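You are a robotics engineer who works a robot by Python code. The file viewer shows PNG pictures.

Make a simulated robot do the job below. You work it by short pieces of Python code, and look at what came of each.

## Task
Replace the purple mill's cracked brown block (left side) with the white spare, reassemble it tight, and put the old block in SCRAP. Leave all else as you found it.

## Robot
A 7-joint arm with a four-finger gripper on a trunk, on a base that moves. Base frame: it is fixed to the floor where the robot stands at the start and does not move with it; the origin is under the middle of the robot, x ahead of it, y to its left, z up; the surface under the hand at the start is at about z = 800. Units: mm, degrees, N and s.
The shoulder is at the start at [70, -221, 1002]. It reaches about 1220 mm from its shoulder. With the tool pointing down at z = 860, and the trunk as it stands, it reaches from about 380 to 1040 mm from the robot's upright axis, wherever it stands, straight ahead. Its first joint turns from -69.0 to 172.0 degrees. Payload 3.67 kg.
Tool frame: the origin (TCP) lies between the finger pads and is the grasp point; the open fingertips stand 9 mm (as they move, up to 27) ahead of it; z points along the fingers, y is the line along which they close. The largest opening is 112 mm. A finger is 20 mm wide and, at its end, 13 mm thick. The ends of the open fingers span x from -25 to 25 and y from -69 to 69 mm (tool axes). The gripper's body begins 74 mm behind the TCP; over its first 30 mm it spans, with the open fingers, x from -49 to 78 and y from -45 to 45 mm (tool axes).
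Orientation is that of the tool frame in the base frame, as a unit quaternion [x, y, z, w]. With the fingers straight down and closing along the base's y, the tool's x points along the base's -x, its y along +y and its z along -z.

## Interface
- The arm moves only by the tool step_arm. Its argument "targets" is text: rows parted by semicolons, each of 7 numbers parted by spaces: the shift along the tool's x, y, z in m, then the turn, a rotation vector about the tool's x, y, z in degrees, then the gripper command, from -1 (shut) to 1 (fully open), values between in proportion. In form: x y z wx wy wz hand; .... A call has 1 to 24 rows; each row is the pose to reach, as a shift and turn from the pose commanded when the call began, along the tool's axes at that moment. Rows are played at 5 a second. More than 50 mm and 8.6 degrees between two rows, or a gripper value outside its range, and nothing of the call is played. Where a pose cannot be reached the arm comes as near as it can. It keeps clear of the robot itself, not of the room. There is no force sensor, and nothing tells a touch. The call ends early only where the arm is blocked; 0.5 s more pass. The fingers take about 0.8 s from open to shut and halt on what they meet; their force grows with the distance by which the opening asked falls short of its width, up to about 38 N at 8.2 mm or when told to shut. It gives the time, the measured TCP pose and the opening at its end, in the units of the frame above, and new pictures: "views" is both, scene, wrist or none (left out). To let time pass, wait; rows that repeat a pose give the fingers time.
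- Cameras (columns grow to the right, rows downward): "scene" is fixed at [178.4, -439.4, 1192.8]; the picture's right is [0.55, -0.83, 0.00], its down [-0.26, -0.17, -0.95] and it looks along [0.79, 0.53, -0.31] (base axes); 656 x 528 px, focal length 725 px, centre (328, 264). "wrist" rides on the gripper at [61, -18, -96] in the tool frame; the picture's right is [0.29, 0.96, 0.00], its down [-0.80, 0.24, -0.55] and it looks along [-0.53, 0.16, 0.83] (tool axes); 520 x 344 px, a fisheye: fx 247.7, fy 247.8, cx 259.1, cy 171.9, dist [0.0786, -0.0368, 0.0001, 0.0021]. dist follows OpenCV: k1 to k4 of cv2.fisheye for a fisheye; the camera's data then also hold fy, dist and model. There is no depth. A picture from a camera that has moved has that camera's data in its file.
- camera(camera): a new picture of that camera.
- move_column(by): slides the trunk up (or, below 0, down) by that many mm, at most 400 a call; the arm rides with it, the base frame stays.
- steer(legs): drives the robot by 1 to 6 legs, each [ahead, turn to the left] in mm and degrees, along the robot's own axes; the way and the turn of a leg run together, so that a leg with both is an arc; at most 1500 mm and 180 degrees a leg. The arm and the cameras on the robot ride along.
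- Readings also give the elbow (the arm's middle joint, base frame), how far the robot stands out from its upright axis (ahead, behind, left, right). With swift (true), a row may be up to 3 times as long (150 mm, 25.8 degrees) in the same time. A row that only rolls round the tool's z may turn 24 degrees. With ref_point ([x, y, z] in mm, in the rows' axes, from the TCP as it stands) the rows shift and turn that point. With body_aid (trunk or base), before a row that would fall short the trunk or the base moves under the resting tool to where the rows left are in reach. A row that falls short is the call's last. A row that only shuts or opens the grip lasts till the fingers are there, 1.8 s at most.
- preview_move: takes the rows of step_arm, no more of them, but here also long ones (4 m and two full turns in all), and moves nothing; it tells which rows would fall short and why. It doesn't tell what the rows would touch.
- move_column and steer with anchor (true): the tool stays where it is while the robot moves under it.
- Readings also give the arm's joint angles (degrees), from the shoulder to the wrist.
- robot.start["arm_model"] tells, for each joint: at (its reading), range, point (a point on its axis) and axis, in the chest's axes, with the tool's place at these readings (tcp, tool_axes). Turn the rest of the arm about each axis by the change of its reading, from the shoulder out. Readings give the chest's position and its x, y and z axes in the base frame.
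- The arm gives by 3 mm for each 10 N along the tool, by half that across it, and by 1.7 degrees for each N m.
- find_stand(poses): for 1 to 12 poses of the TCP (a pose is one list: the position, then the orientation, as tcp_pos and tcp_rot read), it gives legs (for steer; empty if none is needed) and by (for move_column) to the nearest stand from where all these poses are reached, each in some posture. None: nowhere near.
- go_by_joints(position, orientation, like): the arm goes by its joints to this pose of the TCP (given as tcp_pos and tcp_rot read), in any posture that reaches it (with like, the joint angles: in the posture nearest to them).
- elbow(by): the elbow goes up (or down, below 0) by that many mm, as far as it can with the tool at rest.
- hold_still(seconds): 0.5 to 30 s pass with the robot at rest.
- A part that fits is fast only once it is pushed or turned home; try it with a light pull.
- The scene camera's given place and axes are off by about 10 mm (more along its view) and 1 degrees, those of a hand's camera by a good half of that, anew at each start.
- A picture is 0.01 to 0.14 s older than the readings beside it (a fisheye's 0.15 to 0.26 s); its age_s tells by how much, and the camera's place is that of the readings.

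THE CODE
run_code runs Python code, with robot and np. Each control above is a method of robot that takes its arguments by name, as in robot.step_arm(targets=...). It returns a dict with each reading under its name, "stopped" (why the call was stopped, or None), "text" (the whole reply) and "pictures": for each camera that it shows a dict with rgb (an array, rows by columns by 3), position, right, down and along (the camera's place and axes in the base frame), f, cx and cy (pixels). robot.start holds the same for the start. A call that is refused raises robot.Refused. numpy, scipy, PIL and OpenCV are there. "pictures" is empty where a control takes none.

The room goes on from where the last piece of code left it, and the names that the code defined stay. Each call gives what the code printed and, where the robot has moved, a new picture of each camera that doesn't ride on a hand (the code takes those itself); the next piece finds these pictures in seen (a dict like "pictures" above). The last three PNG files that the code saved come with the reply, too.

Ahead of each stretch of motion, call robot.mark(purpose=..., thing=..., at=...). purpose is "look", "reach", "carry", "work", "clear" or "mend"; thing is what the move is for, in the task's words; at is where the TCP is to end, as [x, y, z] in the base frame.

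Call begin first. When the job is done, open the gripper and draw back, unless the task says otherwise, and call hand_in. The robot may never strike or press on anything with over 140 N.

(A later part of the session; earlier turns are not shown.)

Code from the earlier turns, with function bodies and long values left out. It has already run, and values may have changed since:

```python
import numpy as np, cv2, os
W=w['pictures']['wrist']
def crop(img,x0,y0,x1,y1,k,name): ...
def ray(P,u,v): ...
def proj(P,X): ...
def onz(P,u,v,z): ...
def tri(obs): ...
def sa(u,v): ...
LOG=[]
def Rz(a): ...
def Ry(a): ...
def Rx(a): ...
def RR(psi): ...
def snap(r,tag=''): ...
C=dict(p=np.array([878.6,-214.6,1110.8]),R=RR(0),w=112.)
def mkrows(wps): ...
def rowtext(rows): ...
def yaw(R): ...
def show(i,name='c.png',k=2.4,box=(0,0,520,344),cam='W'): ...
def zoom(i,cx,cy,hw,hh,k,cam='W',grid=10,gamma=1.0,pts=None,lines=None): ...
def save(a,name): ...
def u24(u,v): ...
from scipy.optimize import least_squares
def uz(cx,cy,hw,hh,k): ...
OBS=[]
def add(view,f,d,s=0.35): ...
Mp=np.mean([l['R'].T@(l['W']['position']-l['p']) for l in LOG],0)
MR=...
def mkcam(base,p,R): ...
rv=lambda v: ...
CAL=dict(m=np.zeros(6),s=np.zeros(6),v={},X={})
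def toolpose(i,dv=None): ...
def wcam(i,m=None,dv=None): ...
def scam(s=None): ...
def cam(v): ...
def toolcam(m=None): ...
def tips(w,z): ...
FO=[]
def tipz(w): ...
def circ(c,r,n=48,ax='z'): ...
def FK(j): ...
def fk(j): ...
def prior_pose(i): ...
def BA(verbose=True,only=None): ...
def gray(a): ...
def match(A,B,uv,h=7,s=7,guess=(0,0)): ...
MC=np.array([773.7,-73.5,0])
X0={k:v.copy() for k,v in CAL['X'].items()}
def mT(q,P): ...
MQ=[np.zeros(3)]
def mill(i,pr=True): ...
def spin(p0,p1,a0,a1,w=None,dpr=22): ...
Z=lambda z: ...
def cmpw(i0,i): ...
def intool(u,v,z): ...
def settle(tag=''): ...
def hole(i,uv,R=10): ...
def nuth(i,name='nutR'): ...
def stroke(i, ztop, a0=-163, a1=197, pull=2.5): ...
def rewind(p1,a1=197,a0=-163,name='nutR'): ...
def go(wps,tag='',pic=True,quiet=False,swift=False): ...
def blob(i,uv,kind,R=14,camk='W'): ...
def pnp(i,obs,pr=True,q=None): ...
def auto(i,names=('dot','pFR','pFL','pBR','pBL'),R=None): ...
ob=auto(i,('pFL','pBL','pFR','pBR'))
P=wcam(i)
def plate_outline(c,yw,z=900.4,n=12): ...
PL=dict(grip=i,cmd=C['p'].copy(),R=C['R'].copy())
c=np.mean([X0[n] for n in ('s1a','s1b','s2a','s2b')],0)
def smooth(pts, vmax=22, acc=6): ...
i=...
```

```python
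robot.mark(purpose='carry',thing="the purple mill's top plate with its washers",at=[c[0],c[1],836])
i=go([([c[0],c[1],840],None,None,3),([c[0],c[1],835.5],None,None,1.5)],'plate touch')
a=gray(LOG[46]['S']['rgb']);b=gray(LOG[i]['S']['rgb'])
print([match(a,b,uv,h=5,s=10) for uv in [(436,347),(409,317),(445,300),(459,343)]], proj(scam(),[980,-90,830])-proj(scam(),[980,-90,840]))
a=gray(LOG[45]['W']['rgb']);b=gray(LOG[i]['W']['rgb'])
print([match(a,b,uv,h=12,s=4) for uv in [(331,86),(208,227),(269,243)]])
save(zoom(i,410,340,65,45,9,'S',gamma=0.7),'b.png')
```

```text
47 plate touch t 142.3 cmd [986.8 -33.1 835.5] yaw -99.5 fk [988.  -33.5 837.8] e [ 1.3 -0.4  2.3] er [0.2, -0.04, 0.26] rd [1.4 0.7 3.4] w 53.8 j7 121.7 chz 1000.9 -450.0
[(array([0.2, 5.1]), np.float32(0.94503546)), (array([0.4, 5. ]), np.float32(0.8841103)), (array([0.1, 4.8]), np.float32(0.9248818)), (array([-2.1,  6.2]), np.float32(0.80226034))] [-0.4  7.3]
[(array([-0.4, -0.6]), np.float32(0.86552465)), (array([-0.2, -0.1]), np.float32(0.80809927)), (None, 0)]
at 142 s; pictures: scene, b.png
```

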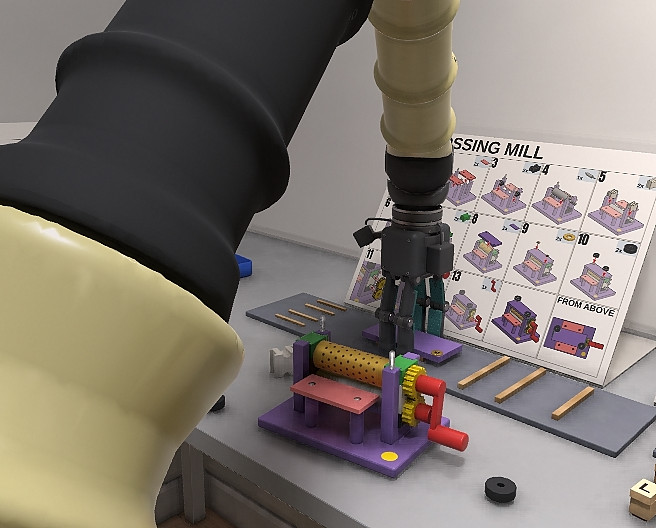

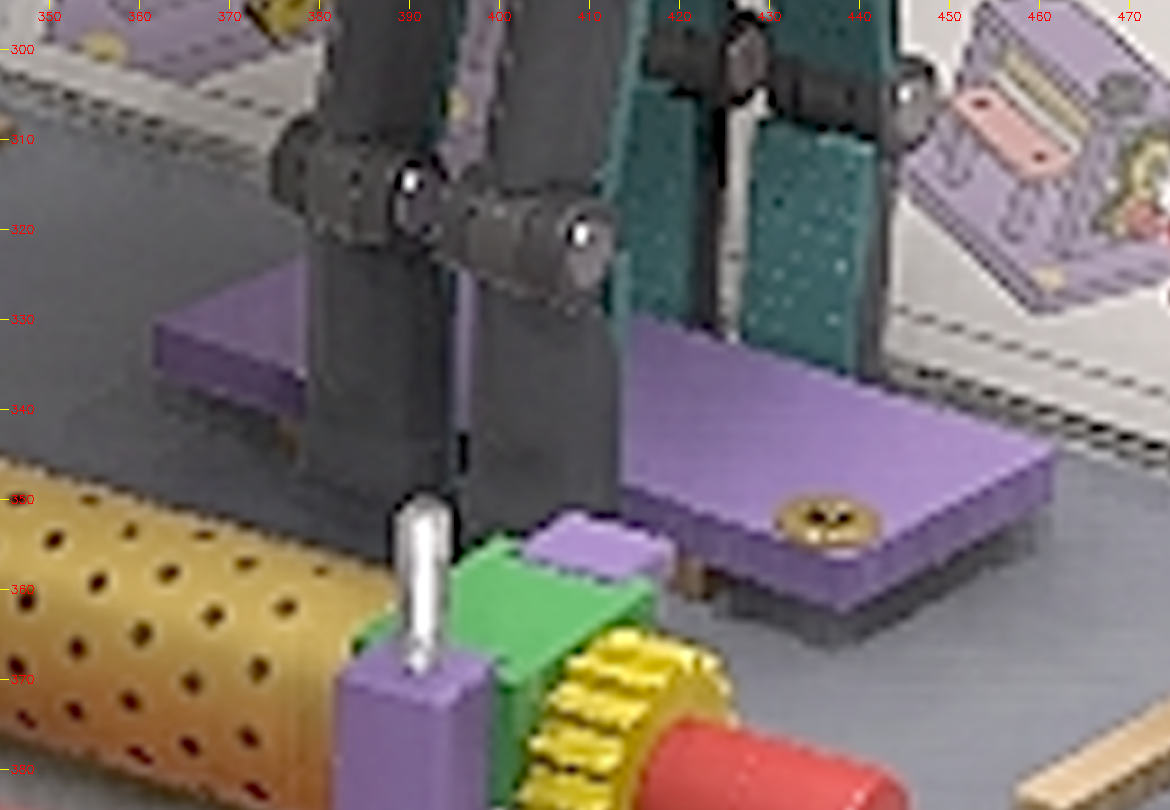

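```python
robot.mark(purpose='clear',thing="the purple mill's top plate",at=[c[0],c[1],880])
i=go([([c[0]+0.5,c[1],837.5],None,54,5),(None,None,66,5)],'plate left'); PL['rest']=i; PL['rest_cmd']=C['p'].copy()
robot.mark(purpose='reach',thing="the purple mill's left green block",at=[775,-55,950])
i=go(smooth([([c[0],c[1],885],-99.5),([900,-45,950],-96),([775,-55,950],-91.4)],vmax=35,acc=10),'over greens'); mill(i)
save(zoom(i,260,140,120,125,5,gamma=0.8),'a.png'); save(zoom(i,365,380,115,80,6,'S',gamma=0.8),'b.png')
```

```text
48 plate left t 143.7 cmd [987.3 -33.1 837.5] yaw -99.5 fk [987.3 -32.8 836.9] e [ 0.   0.3 -0.6] er [0.14, -0.03, 0.34] rd [1.4 0.1 0.2] w 65.3 j7 121.7 chz 1000.8 -450.0
49 over greens t 146.9 cmd [775. -55. 950.] yaw -91.4 fk [774.6 -55.  950. ] e [-0.4  0.  -0. ] er [-0.15, -0.16, 0.29] rd [ 0.  -0.2  0.7] w 65.3 j7 120.5 chz 1001.5 -450.0
mill [1.45, -1.75, -0.15] n 10 rms 0.19
at 147 s; pictures: scene, a.png, b.png
```

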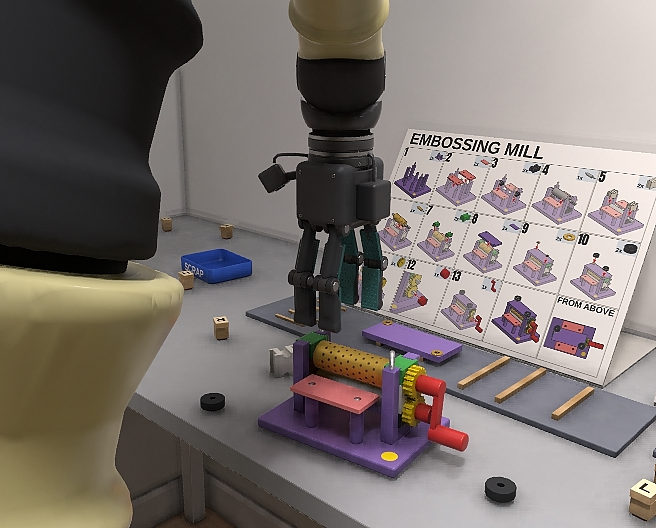

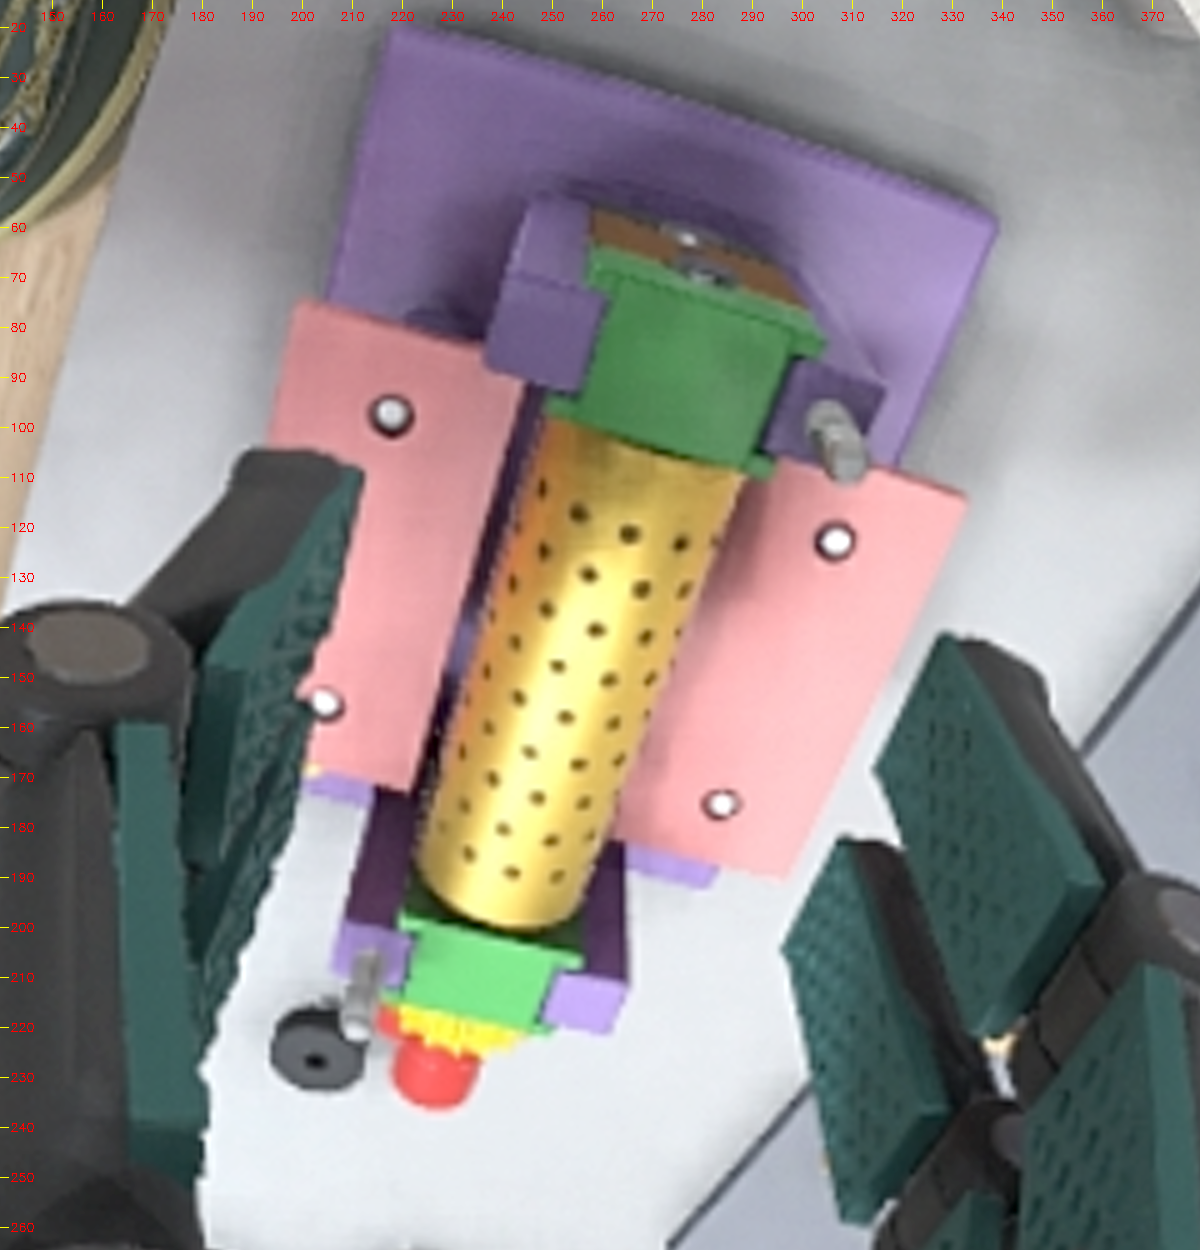

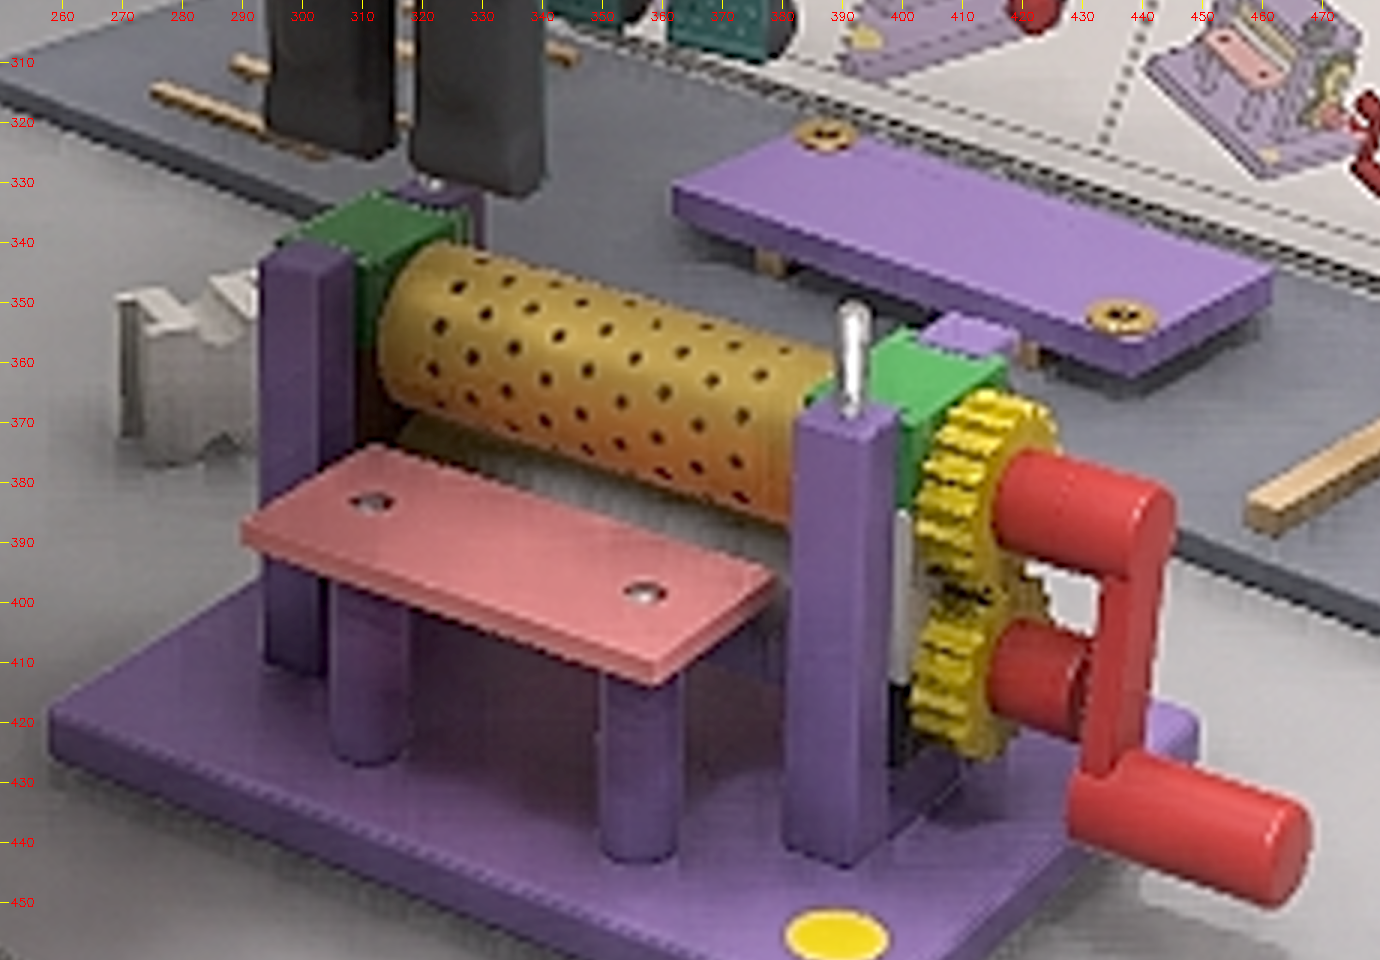

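```python
ob=auto(49,('pFL','pBL','pBR','pFR')); print(ob); f=uz(260,140,120,125,5); ob['pFR']=f(325,704)
dv49=pnp(49,ob)
save(zoom(49,278,85,50,40,13,gamma=0.8),'a.png'); save(zoom(49,238,205,40,35,15,gamma=0.8),'b.png')
save(np.hstack([zoom(49,312,345,26,35,13,'S',gamma=0.65),zoom(49,405,375,26,35,13,'S',gamma=0.8)]),'c.png')
```

```text
{'pFL': array([217.8,  97.7]), 'pBL': array([306.4, 122.8]), 'pBR': array([284.1, 175.5]), 'pFR': array([200.1, 157.1])}
49 dv [-0.36, -0.35, 2.02, 0.02, -0.01, -0.04] tool [774.2 -55.3 952. ] res [-0.2, -0.1, 0.3, 0.2, -0.3, -0.1, 0.2, -0.0]
at 147 s; pictures: a.png, b.png, c.png
```

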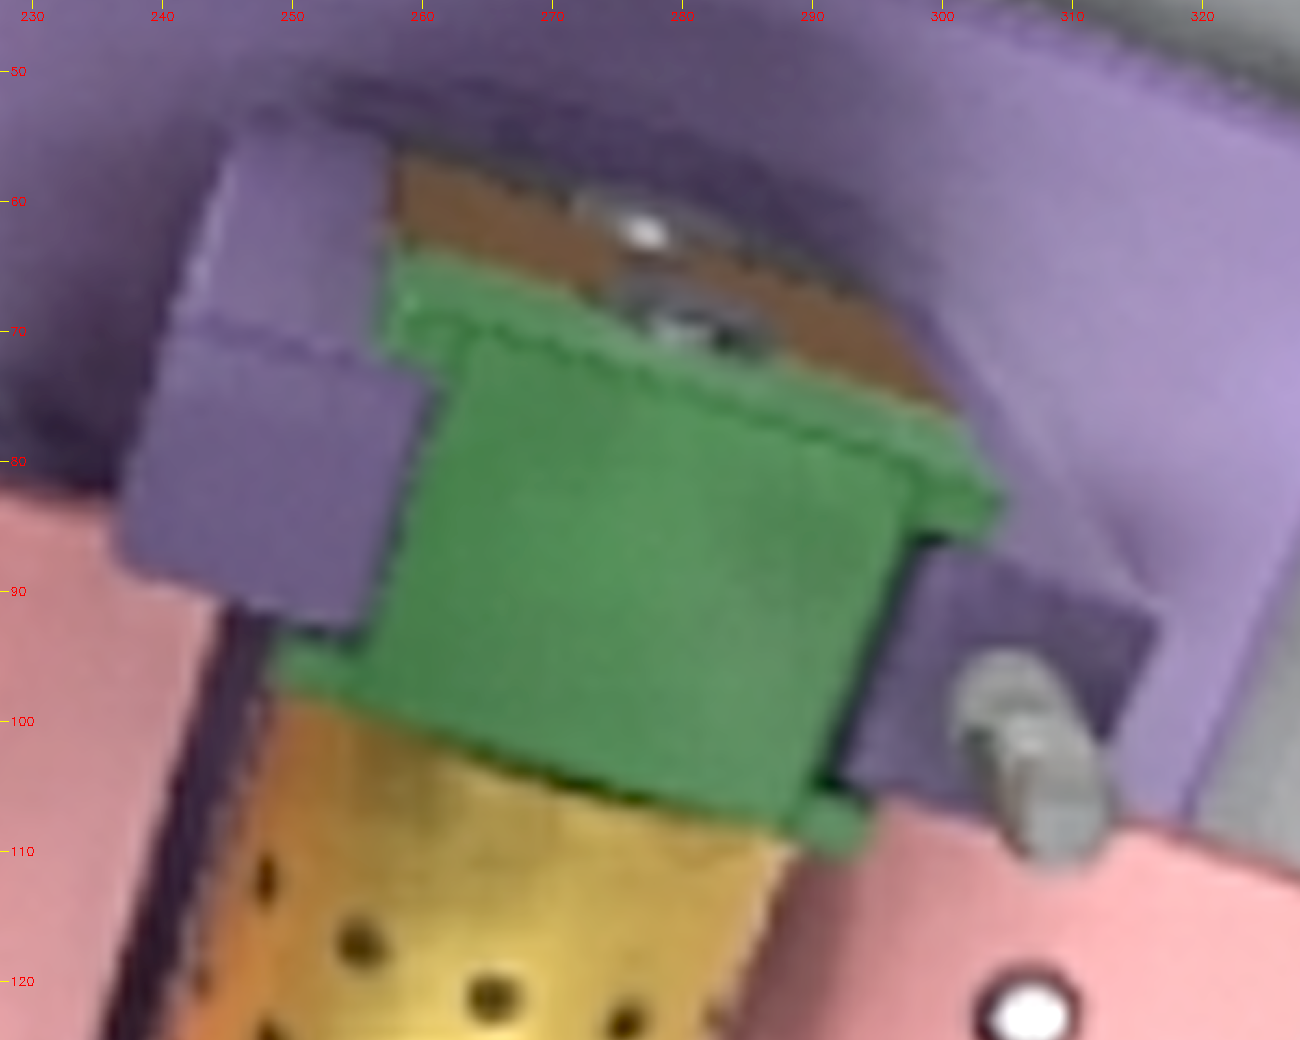

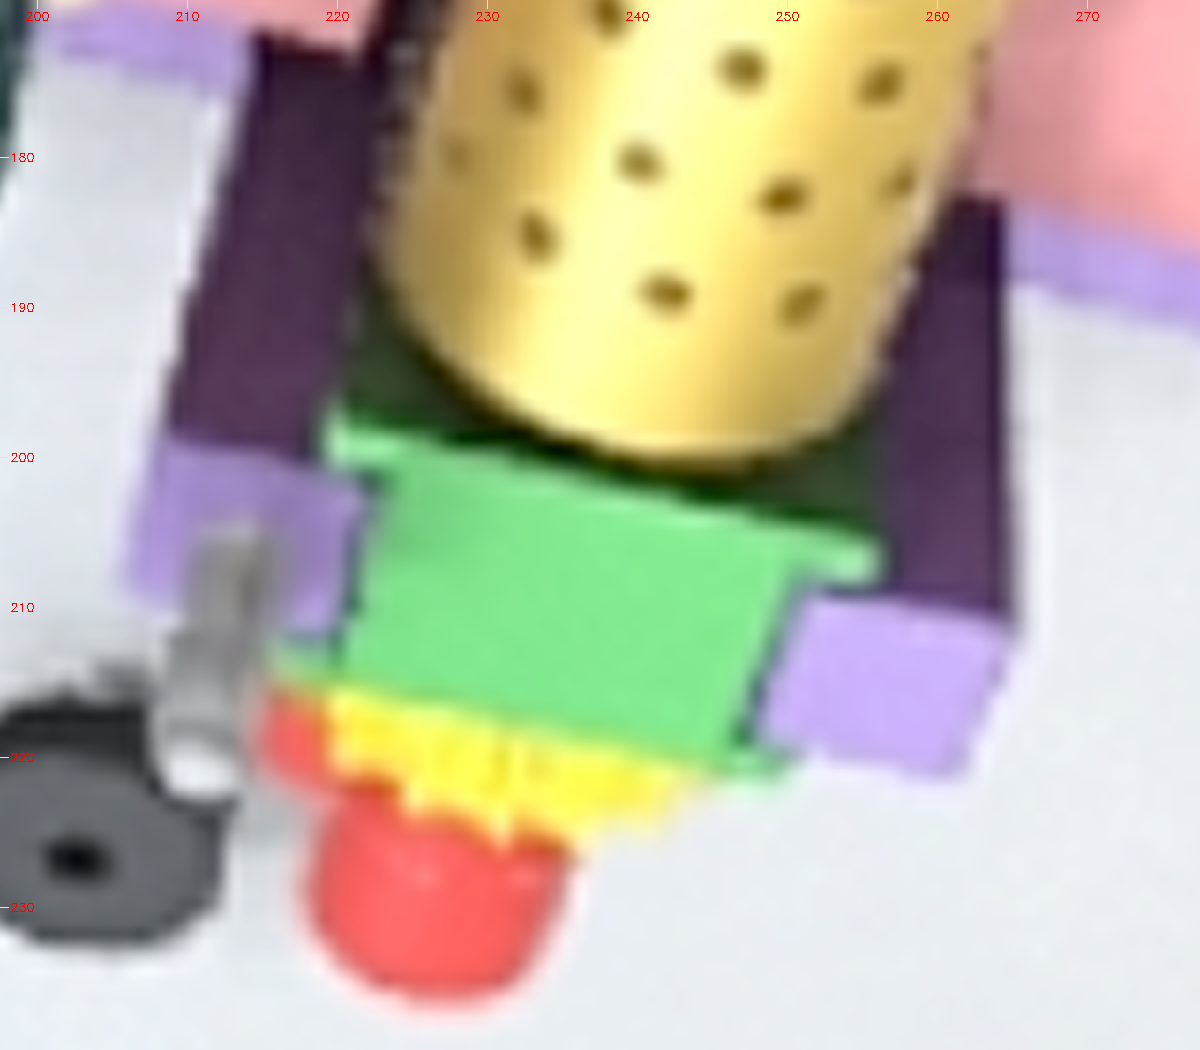

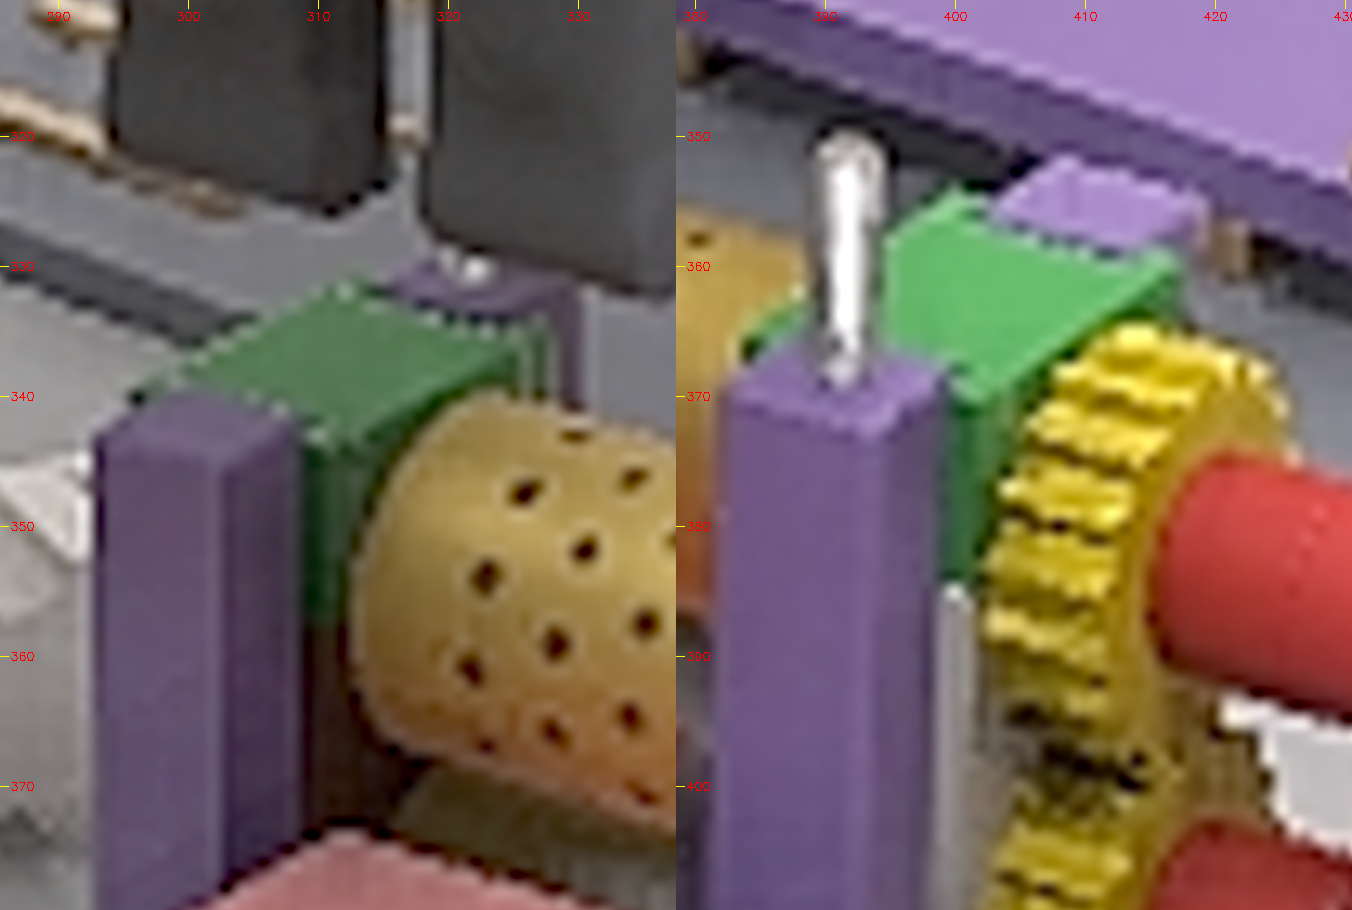

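```python
def mframe():
    q=MQ[0]; c=mT(q,(X0['nutL']+X0['nutR'])/2); return np.array([c[0],c[1],0]),-1.25+q[2]
def tom(P):
    c,y=mframe(); return (np.asarray(P)-c)@Rz(y)
def frm(P):
    c,y=mframe(); return np.asarray(P,float)@Rz(y).T+c
print(mframe())
P=wcam(49,dv=dv49); Sc=scam()
fa=uz(278,85,50,40,13); fb=uz(238,205,40,35,15); fl=uz(312,345,26,35,13); fr0=uz(405,375,26,35,13); fr=lambda x,y:fr0(x-676,y)
for n,a,b in [('FLpost FL',fa(170,318),fl(88,432)),('FLpost FR',fa(105,565),fl(222,466)),('FLpost BR',fa(355,632),fl(308,422)),('gL Bout',fa(1008,492),fl(343,283)),('gL Bin',fa(855,860),fl(548,325)),('gL Fin',fa(268,680),fl(335,443)),
              ('gR Fout',fb(268,675),fr(985,403)),('gR Bin',fb(888,545),fr(955,186)),('gR Bout',fb(780,782),fr(1183,262)),('gR Fin',fb(330,412),fr(742,338)),('BRpost BR',fb(962,778),fr(1208,198)),('BRpost BL',fb(1022,622),fr(1065,155)),('FRpost FL',fb(162,435),fr(720,388)),('FRpost FR',fb(118,592),fr(868,428))]:
    X_,e=tri([(P,*a),(Sc,*b)]); print(n,tom(X_),e)
for n,p in dict(gFout=(395,300),gBout=(1008,492),gBin=(855,860),gFin=(268,680),grvF1=(445,380),grvF2=(362,655),grvB1=(912,535),grvB2=(808,785)).items(): print(n,tom(onz(P,*fa(*p),891.5)))
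for n,p in dict(a=(170,318),b=(440,378),c=(355,632),d=(105,565),e=(935,545),f=(1160,612),g=(838,778)).items(): print(n,tom(onz(P,*fa(*p),892.4)))
```

```text
(array([775.1, -75.3,   0. ]), np.float64(-1.4036921479126179))
FLpost FL [-25.9  61.2 892.4] [0.0, 0.0]
FLpost FR [-25.6  48.3 892.6] [0.2, 0.2]
FLpost BR [-13.   48.5 892. ] [0.1, 0.1]
gL Bout [ 15.8  65.3 890.6] [0.6, 0.6]
gL Bin [ 15.3  44.5 891.9] [0.1, 0.1]
gL Fin [-16.   44.4 892.1] [0.5, 0.5]
gR Fout [-16.4 -65.2 892. ] [0.1, 0.1]
gR Bin [ 16.  -44.3 892.1] [0.0, 0.0]
gR Bout [ 15.2 -65.  891.6] [0.2, 0.2]
gR Fin [-16.7 -44.4 891.6] [0.0, 0.0]
BRpost BR [ 25.7 -61.4 892. ] [0.0, 0.0]
BRpost BL [ 25.5 -48.4 892. ] [0.5, 0.5]
FRpost FL [-25.7 -48.1 892.2] [0.3, 0.3]
FRpost FR [-26.1 -60.8 892.5] [0.1, 0.1]
gFout [-15.7  65.  891.5]
gBout [ 16.   65.1 891.5]
gBin [ 15.4  44.2 891.5]
gFin [-16.3  44.6 891.5]
grvF1 [-12.3  61.9 891.5]
grvF2 [-12.1  47.2 891.5]
grvB1 [ 12.2  61.4 891.5]
grvB2 [ 11.7  47.4 891.5]
a [-25.9  61.2 892.4]
b [-12.6  62.1 892.4]
c [-12.9  48.5 892.4]
d [-25.7  48.4 892.4]
e [ 13.2  61.5 892.4]
f [ 25.3  62.  892.4]
g [ 12.8  48.4 892.4]
at 147 s; pictures: none, as the robot has not moved
```

```python
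def cy(x,y,z,r): return frm(circ((x,y,z),r,ax='y'))
def vline(x,y,z0,z1): return frm([[x,y,z0],[x,y,z1]])
ZA=876.3
L=[cy(0,43.3,ZA,14),cy(0,-43.3,ZA,14),cy(0,-66.5,ZA,16.3),cy(0,-74.5,ZA,16.3),cy(0,-75,ZA,8),cy(0,-99,ZA,8),cy(0,-74.5,ZA-29,16.3),cy(0,-130,ZA-43,7.5),cy(0,-100,ZA-43,7.5)]
for n,uv in [('g/w',(400.3,384.5)),('w/k',(399.8,413.2)),('kbot',(399.3,427))]:
    o=least_squares(lambda z:proj(Sc,frm([-16,-63.6,z[0]]))-uv,[860.]); print(n,o.x,o.fun)
save(zoom(49,390,390,90,62,8,'S',gamma=0.8,lines=[proj(Sc,l) for l in L]),'a.png')
save(zoom(49,250,170,50,80,8,gamma=0.8,lines=[proj(P,l) for l in L]),'b.png')
q_=MQ[0].copy(); MQ[0]=np.zeros(3)
L2=[cy(0,-66.5,ZA,16.3),cy(0,-74.5,ZA,16.3),cy(0,-75,ZA,8),cy(0,-99,ZA,8),cy(0,-130,ZA-43,7.5),cy(0,-100,ZA-43,7.5)]
save(zoom(2,235,65,45,30,14,gamma=0.8,lines=[proj(wcam(2),l) for l in L2]),'c.png'); MQ[0]=q_
```

```text
g/w [876.4] [0.3 0. ]
w/k [845.2] [-0.3 -0. ]
kbot [829.9] [-0.4 -0. ]
at 147 s; pictures: a.png, b.png, c.png
```

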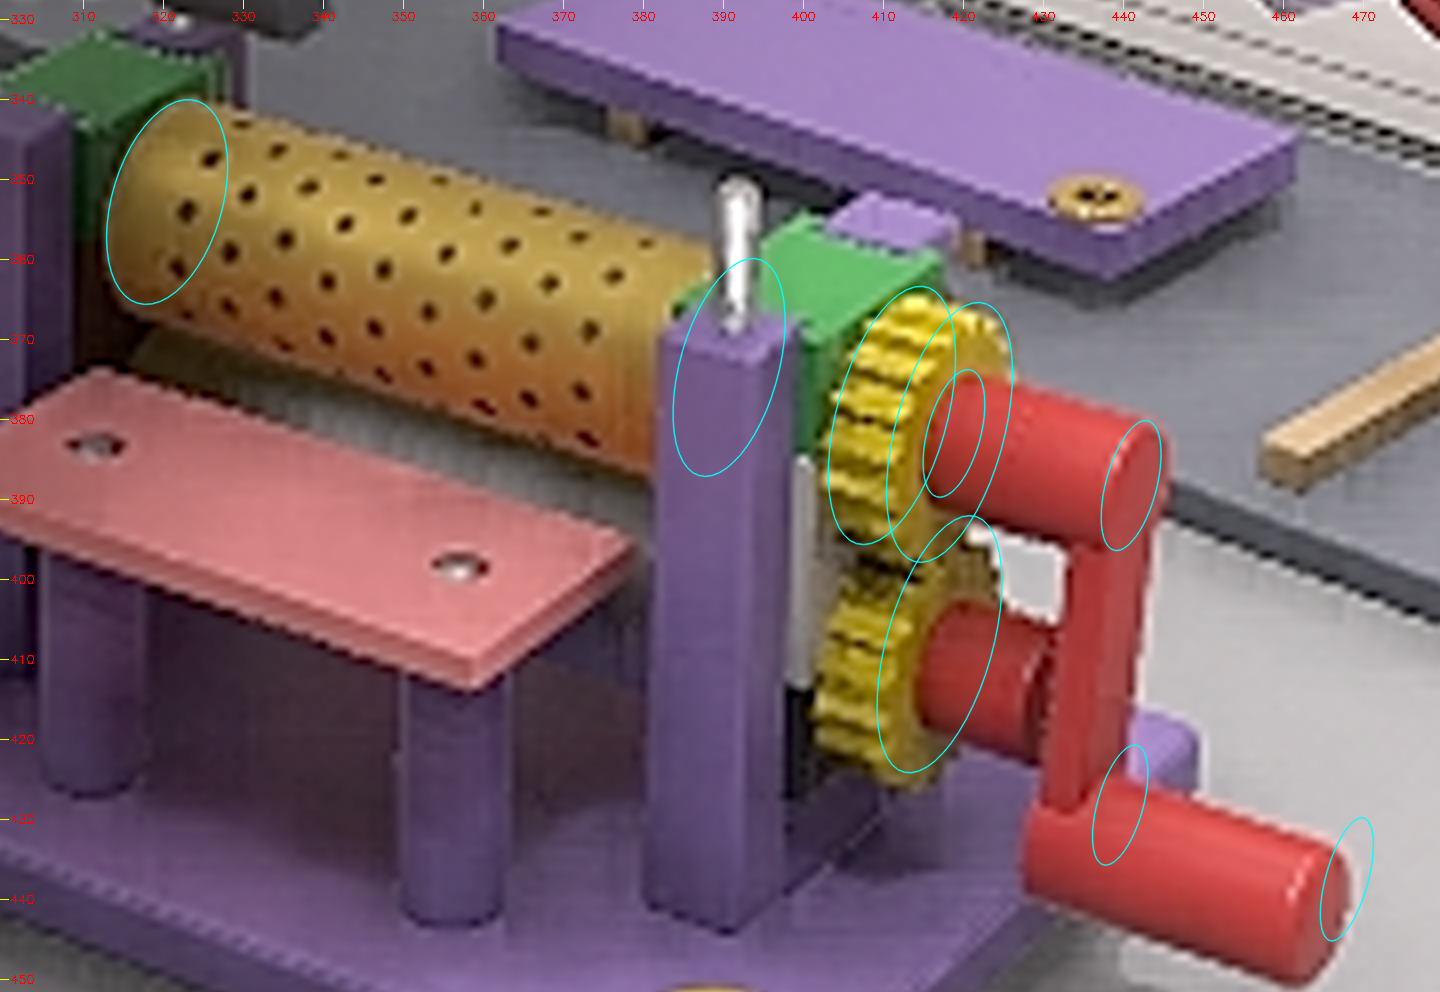

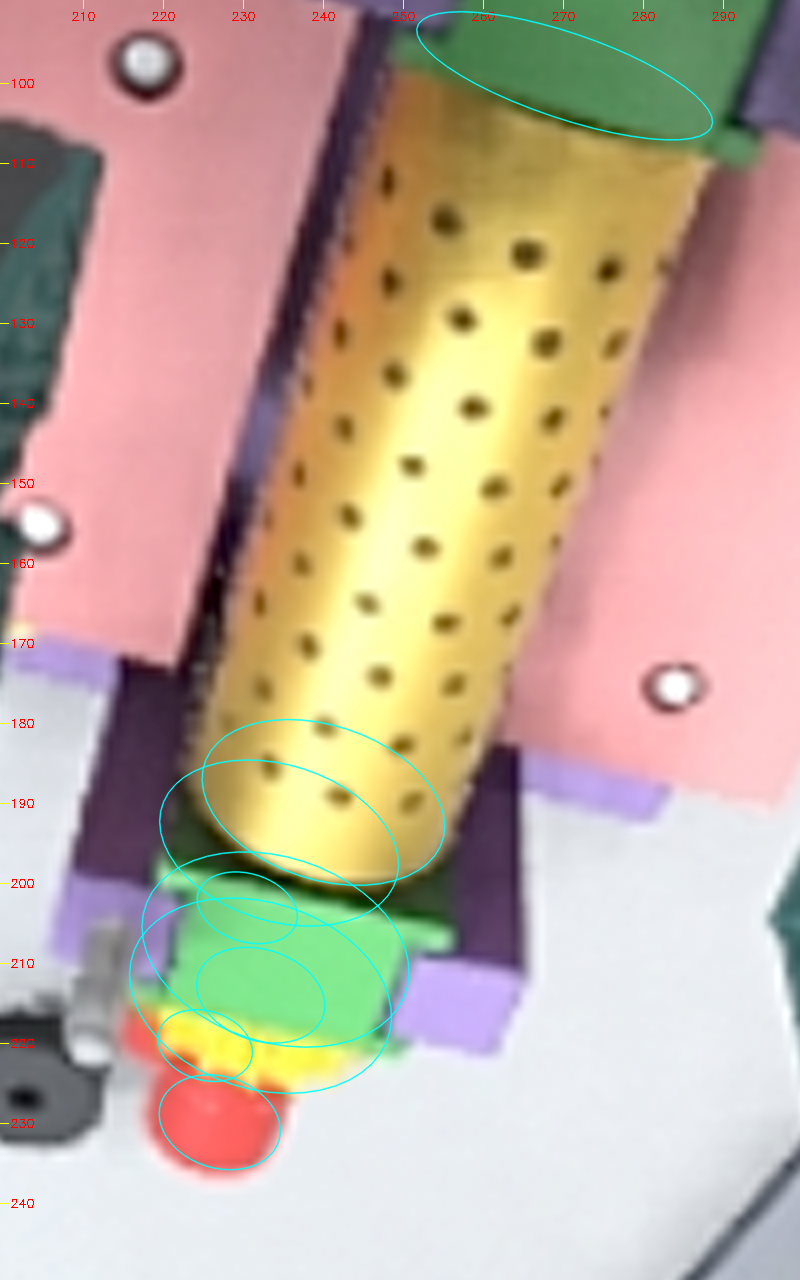

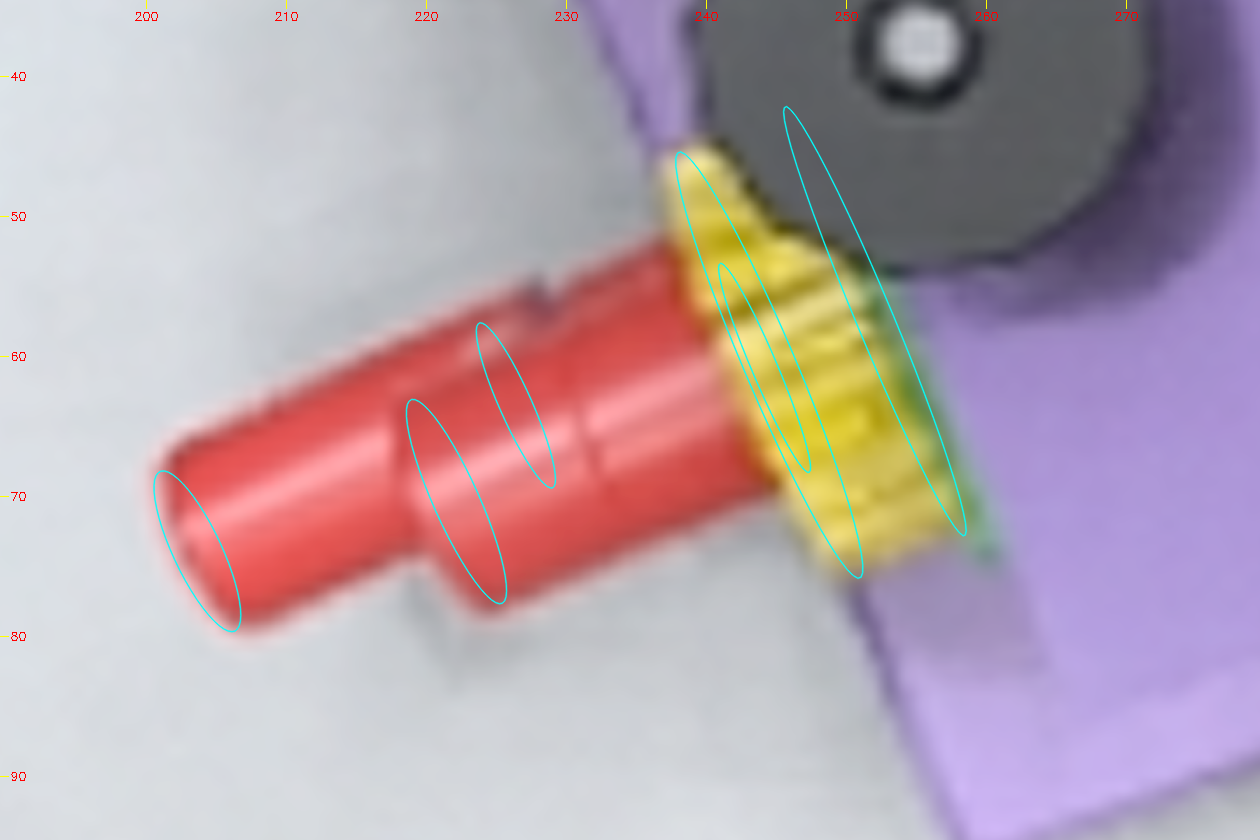

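```python
yw=mframe()[1]
robot.mark(purpose='reach',thing="the purple mill's left green block",at=list(frm([0,22,908])))
i=go([(frm([0.3,21.0,930]),-90+yw,44,10),(frm([0.3,21.0,908]),None,42,6)],'gL pre'); mill(i)
def Hblock(xc,yc,z,yaw_=0):
    k=np.array([[-16,-10.35],[16,-10.35],[16,-7.3],[12,-7.3],[12,7.3],[16,7.3],[16,10.35],[-16,10.35],[-16,7.3],[-12,7.3],[-12,-7.3],[-16,-7.3],[-16,-10.35]])
    return np.c_[k,np.zeros(len(k))]@Rz(yaw_).T+np.array([xc,yc,z])
def posts(s,z=892.3):
    return [frm([[sx*12.8,s*48.4,z],[sx*25.7,s*48.4,z],[sx*25.7,s*61.4,z],[sx*12.8,s*61.4,z],[sx*12.8,s*48.4,z]]) for sx in (-1,1)]
P=wcam(i,dv=dv49)
save(zoom(i,280,110,75,65,8,gamma=0.75,lines=[proj(P,l) for l in posts(1)+[frm(Hblock(0,54.8,891.7))]],pts=proj(toolcam(),tips(42,26.7))),'a.png')
p,R=toolpose(i,dv49); print(tom(p))
save(zoom(i,325,345,45,40,12,'S',gamma=0.65,pts=proj(scam(),p+tips(42,26.7)@R.T)),'b.png')
```

```text
50 gL pre t 149.2 cmd [775.9 -54.3 908. ] yaw -91.4 fk [776.5 -54.2 908.2] e [0.6 0.1 0.2] er [-0.09, -0.08, 0.27] rd [2.1 1.1 1. ] w 42.2 j7 120.3 chz 1001.5 -450.0
mill [1.45, -1.76, -0.13] n 10 rms 0.19
[  0.5  20.8 910.2]
at 149 s; pictures: scene, a.png, b.png
```

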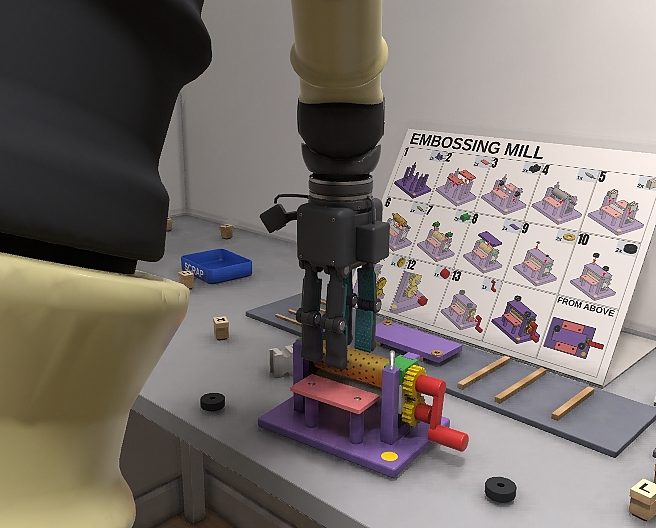

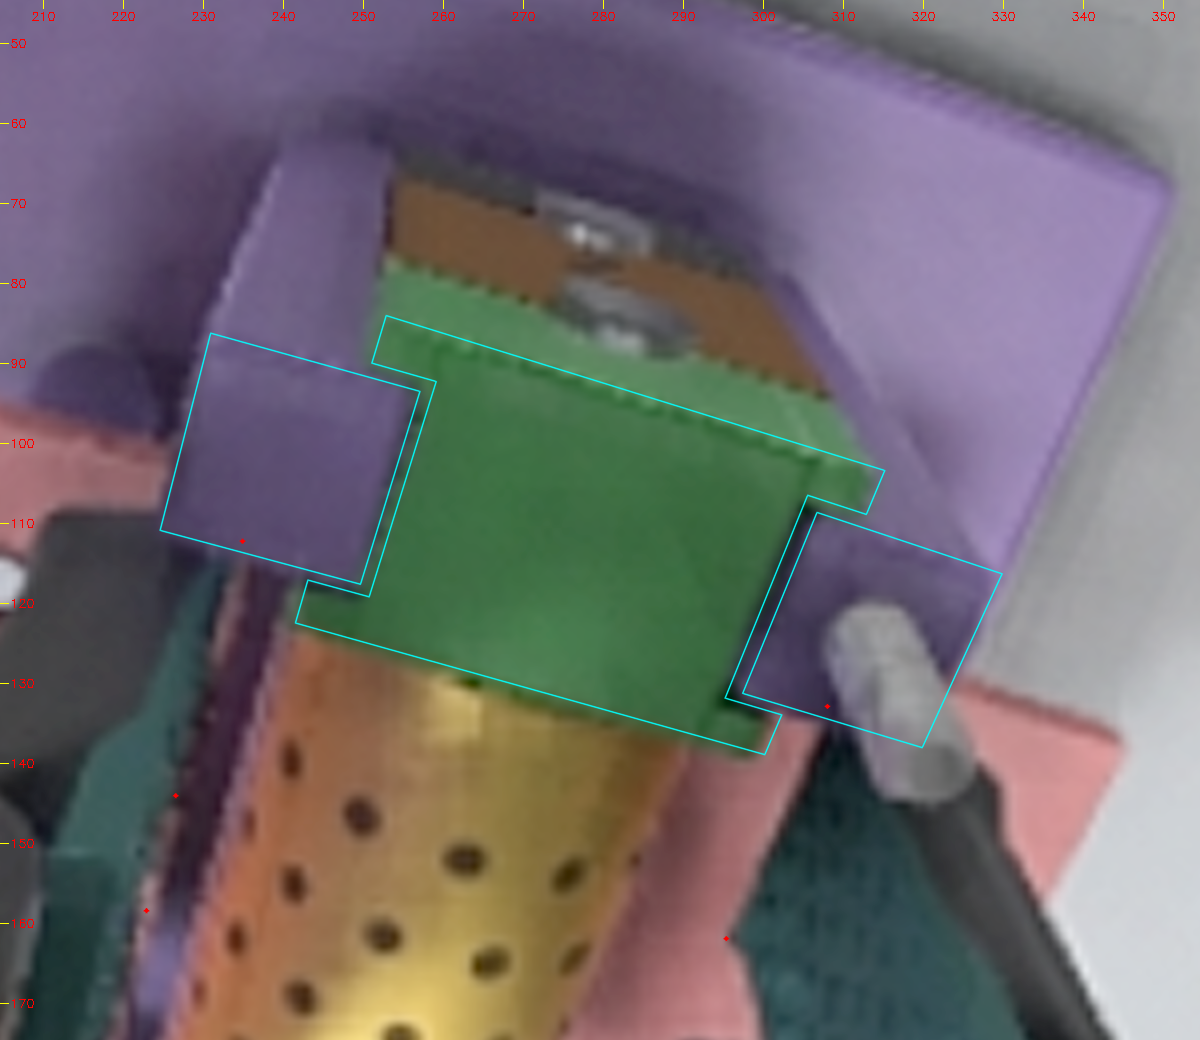

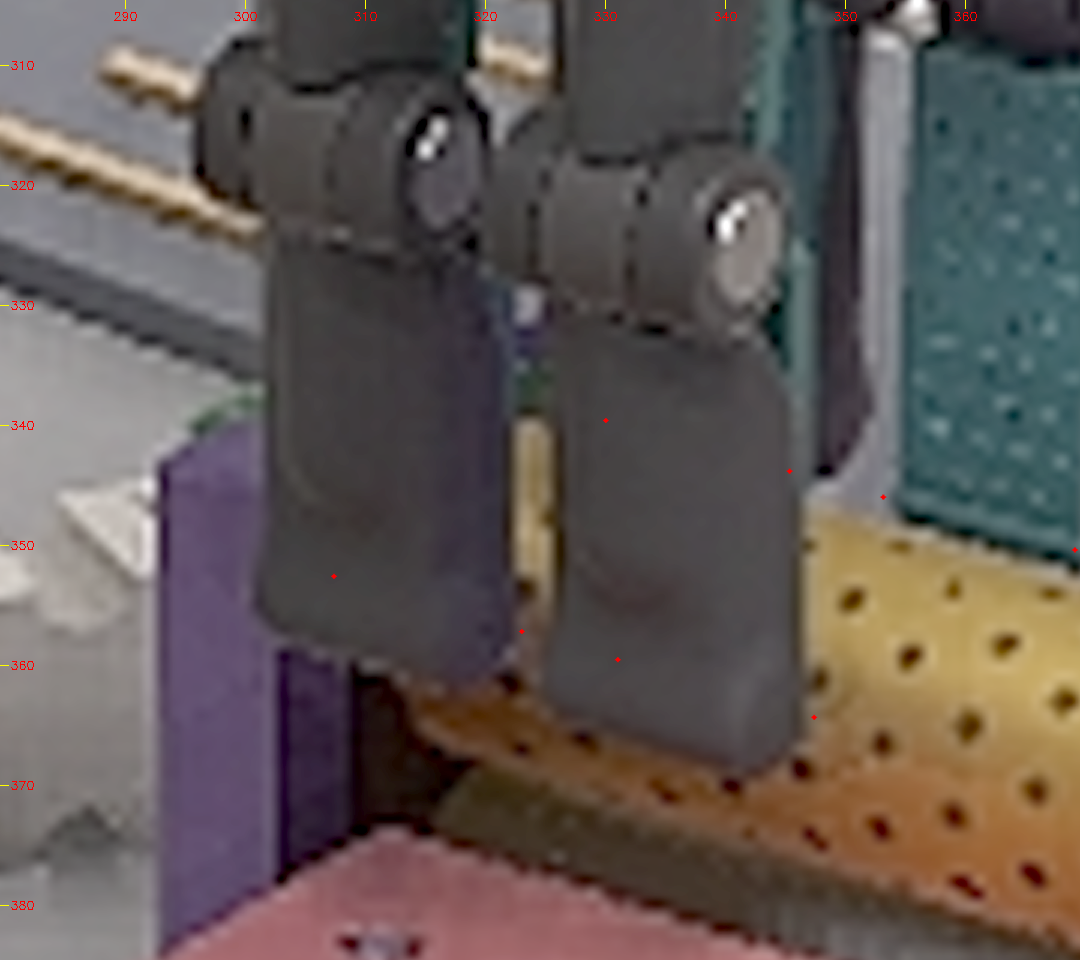

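```python
QV={k:np.zeros(3) for k in (0,1,2,3,4,6,'S')}
QV.update({24:np.array([0.3,-0.85,0.76]),25:np.array([0.3,-0.85,0.76]),27:np.array([0.3,-0.85,0.76])})
for k in (42,43,44,45,49,50,'S2'): QV[k]=np.array([1.5,-1.78,-0.18])
I_=lambda u,v:(u,v)
OB2=list(OBS)
def add2(view,f,d,s=0.3):
    for n,p in d.items(): OB2.append((view,n,np.array(f(*p)),s))
add2(6,uz(260,130,130,110,5),dict(pBR=(726,124),nutR=(641,753),topBR=(936,432),tBRo=(893,78)))
add2(24,I_,dict(dot=(407.7,173.9),pFR=(468.9,234.)))
add2(25,I_,dict(dot=(416.6,186.8),pFR=(478.6,250.2),pFL=(507.9,254.4)))
add2(27,uz(260,130,130,110,5),dict(pBL=(853,536),pBR=(1098,711),nutL=(639,727),topFL=(410,873),topBR=(1259,992)))
add2(42,uz(260,190,90,80,7),dict(pFL=(287,321),pFR=(183,607),topFL=(411,291),topBR=(478,1053)))
add2(43,I_,dict(pFL=(215.1,84.8))); add2(43,uz(260,130,140,130,4.5),dict(topBR=(669,1105),topFL=(551,178)),0.5)
add2(49,I_,dict(pFL=(217.8,97.7),pBL=(306.4,122.8),pBR=(284.1,175.5),pFR=uz(260,140,120,125,5)(325,704)))
for n,a,b in [('k1',fa(170,318),fl(88,432)),('k2',fa(105,565),fl(222,466)),('k3',fa(355,632),fl(308,422)),('k4',fb(268,675),fr(985,403)),('k5',fb(888,545),fr(955,186)),('k6',fb(962,778),fr(1208,198)),('k7',fb(162,435),fr(720,388)),('k8',fb(118,592),fr(868,428)),('k9',fa(855,860),fl(548,325))]:
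    OB2.append((49,n,np.array(a),0.4)); OB2.append(('S2',n,np.array(b),0.4))
add2(50,uz(280,110,75,65,8),dict(k1=(211,338),k2=(158,532),k3=(358,583),k9=(764,757)),0.4)
FO2=[(c,i,(xy[0],np.sign(xy[1])),{1:112,0:112,3:55.3}[i],uv) for c,i,xy,kz,uv in FO]
f=uz(260,130,130,110,5)
for xy,p in {(25,1):(901,574),(5,1):(838,712),(-5,1):(808,779),(-25,1):(755,893),(25,-1):(515,459)}.items(): FO2.append(('T',27,xy,43.6,f(*p)))
f=uz(325,345,45,40,12); FO2.append(('S',50,(-5,1),42.2,f(893,515)))
f=uz(385,350,80,60,8)
for xy,p in {(-25,-1):(462,552),(-25,1):(853,597)}.items(): FO2.append(('S',4,xy,43.7,f(*p)))
def BA2():
    views=sorted({o[0] for o in OB2 if not isinstance(o[0],str)}); names=sorted({o[1] for o in OB2 if sum(q[1]==o[1] for q in OB2)>1})
    ob=[o for o in OB2 if o[1] in names]; onm=np.array([n[0] in 'dnptk' for n in names])
    def init(n):
        if n in X0: return X0[n]
        X=tri([(scam() if isinstance(o[0],str) else wcam(o[0]),*o[2]) for o in ob if o[1]==n])[0]; return X-np.array([1.5,-1.8,0])
    x0=np.concatenate([CAL['m'],CAL['s']]+[np.zeros(6) for v in views]+[init(n) for n in names]+[[0,0,0]]); nv=len(views)
    gi={}
    for v in views+['S','S2']:
        g=[o for o in ob if o[0]==v]; gi[v]=(np.array([names.index(o[1]) for o in g]),np.array([o[2] for o in g]),np.array([o[3] for o in g]))
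    PP={v:prior_pose(v) for v in views}; RQ={v:Rz(QV[v][2]) for v in gi}
    def tp(v,x):
        dv=x[12+6*views.index(v):][:6]; return PP[v][0]+dv[:3],rv(dv[3:])@PP[v][1]
    def f(x):
        m,s=x[:6],x[6:12]; X=x[12+6*nv:-3].reshape(-1,3); gz=x[-3:]; res=[]; T=toolcam(m); Sc=scam(s); Rm=rv(m[3:])@MR
        for v,(ix,uv,sg) in gi.items():
            if isinstance(v,str): P=Sc
            else:
                p,R=tp(v,x); P=mkcam(W,p+R@(Mp+m[:3]),R@Rm)
            Y=X[ix]; Y=np.where(onm[ix][:,None],(Y-MC)@RQ[v].T+MC+np.array([QV[v][0],QV[v][1],0]),Y)
            res.append(((proj(P,Y)-uv)/sg[:,None]).ravel())
        res+= [m/np.array([7,7,7,.6,.6,.6]),s/np.array([12,12,12,1,1,1]),gz/np.array([1.5,0.7,0.7])]
        for k,v in enumerate(views):
            sg=np.array([4,2,.4,.06,.06,.2]) if v==0 else np.array([1.5,1.5,1.5,.2,.2,.5]) if v<5 else np.array([.4,.4,.5,.07,.07,.07])
            res.append(x[12+6*k:][:6]/sg)
        for c,i,xy,w,uv in FO2:
            q=np.array([xy[0],xy[1]*(w/2+gz[0]),tipz(w)+(gz[1] if w>100 else gz[2])])
            if c=='T': res.append((proj(T,q)-uv)/0.7)
            else:
                p,R=PP[i] if i==4 or i==3 else tp(i,x); res.append((proj(Sc,p+R@q)-uv)/0.7)
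        return np.concatenate(res)
    o=least_squares(f,x0,loss='soft_l1',f_scale=2,max_nfev=25); x=o.x; sd=np.sqrt(np.diag(np.linalg.inv(o.jac.T@o.jac)))
    print('rms',np.sqrt(np.mean(o.fun**2)).round(2),'m',x[:6].round(2).tolist(),sd[:6].round(2).tolist(),'s',x[6:12].round(2).tolist(),'gap,tips',x[-3:])
    for k,v in enumerate(views): print(v,x[12+6*k:][:6].round(2).tolist())
    XX={n:x[12+6*nv+3*k:][:3] for k,n in enumerate(names)}
    for n in XX:
        if n[0] in 'dnpk' or n in('topFL','topBR','s1a'): print(n,XX[n],XX[n]-X0[n] if n in X0 else '')
    return x,views,XX
xx,vv,XX=BA2()
```

```text
rms 0.56 m [13.69, -4.14, -3.43, -0.06, -0.59, 0.11] [0.3, 0.28, 0.64, 0.09, 0.1, 0.09] s [1.46, 7.2, 4.2, 0.11, -0.89, -0.22] gap,tips [ 0.7 -0.3  0.3]
0 [0.93, 0.27, -0.08, 0.0, 0.0, -0.08]
1 [1.38, -0.38, -1.56, 0.0, 0.03, -0.12]
2 [-0.22, 0.75, 0.98, -0.07, -0.12, -0.12]
3 [0.27, 0.36, -0.78, -0.07, -0.05, 0.03]
4 [-0.98, -0.45, 1.42, 0.02, -0.05, 0.04]
6 [0.03, 0.15, -0.15, 0.01, 0.0, 0.01]
24 [0.06, -0.01, -0.03, -0.0, 0.0, -0.01]
25 [0.29, 0.09, 0.35, 0.02, 0.01, -0.04]
27 [-0.36, 0.18, -0.67, 0.03, -0.0, -0.0]
42 [0.63, 0.39, 0.06, -0.02, -0.02, 0.01]
43 [-0.29, -0.13, 0.33, 0.01, 0.01, 0.03]
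49 [-0.17, -0.1, 0.43, -0.01, 0.0, -0.03]
50 [-0.27, -0.16, -0.07, -0.0, 0.0, 0.0]
dot [ 727.9 -142.   812.7] [-0.3 -0.1 -1. ]
k1 [749.  -10.8 892. ] 
k2 [748.7 -23.7 892.2] 
k3 [761.5 -23.9 891.7] 
k4 [ 756.  -138.   891.4] 
k5 [ 788.8 -117.6  891.6] 
k6 [ 798.3 -135.   891.4] 
k7 [ 747.  -120.6  891.6] 
k8 [ 746.3 -133.4  891.9] 
k9 [790.  -28.4 891.5] 
nutL [794.  -18.4 914.5] [ 0.1  1.1 -0.5]
nutR [ 752.9 -127.4  915.3] [-0.6  0.1  0.2]
pBL [812.  -45.8 859. ] [ 0.   0.8 -1.1]
pBR [ 810.8 -101.8  859.3] [ 0.3  0.4 -0.8]
pFL [736.2 -44.3 859.4] [-0.1  0.6 -0.7]
pFR [ 734.8 -100.1  859.3] [-0.3  0.4 -0.7]
s1a [969.6   6.5 811.2] [ 0.9  1.1 -0.6]
topBR [ 798.8 -136.5  900.1] [ 0.  -0.  -0.3]
topFL [748.   -9.2 900.4] [-0.8  0.8  0.1]
at 149 s; pictures: none, as the robot has not moved
```

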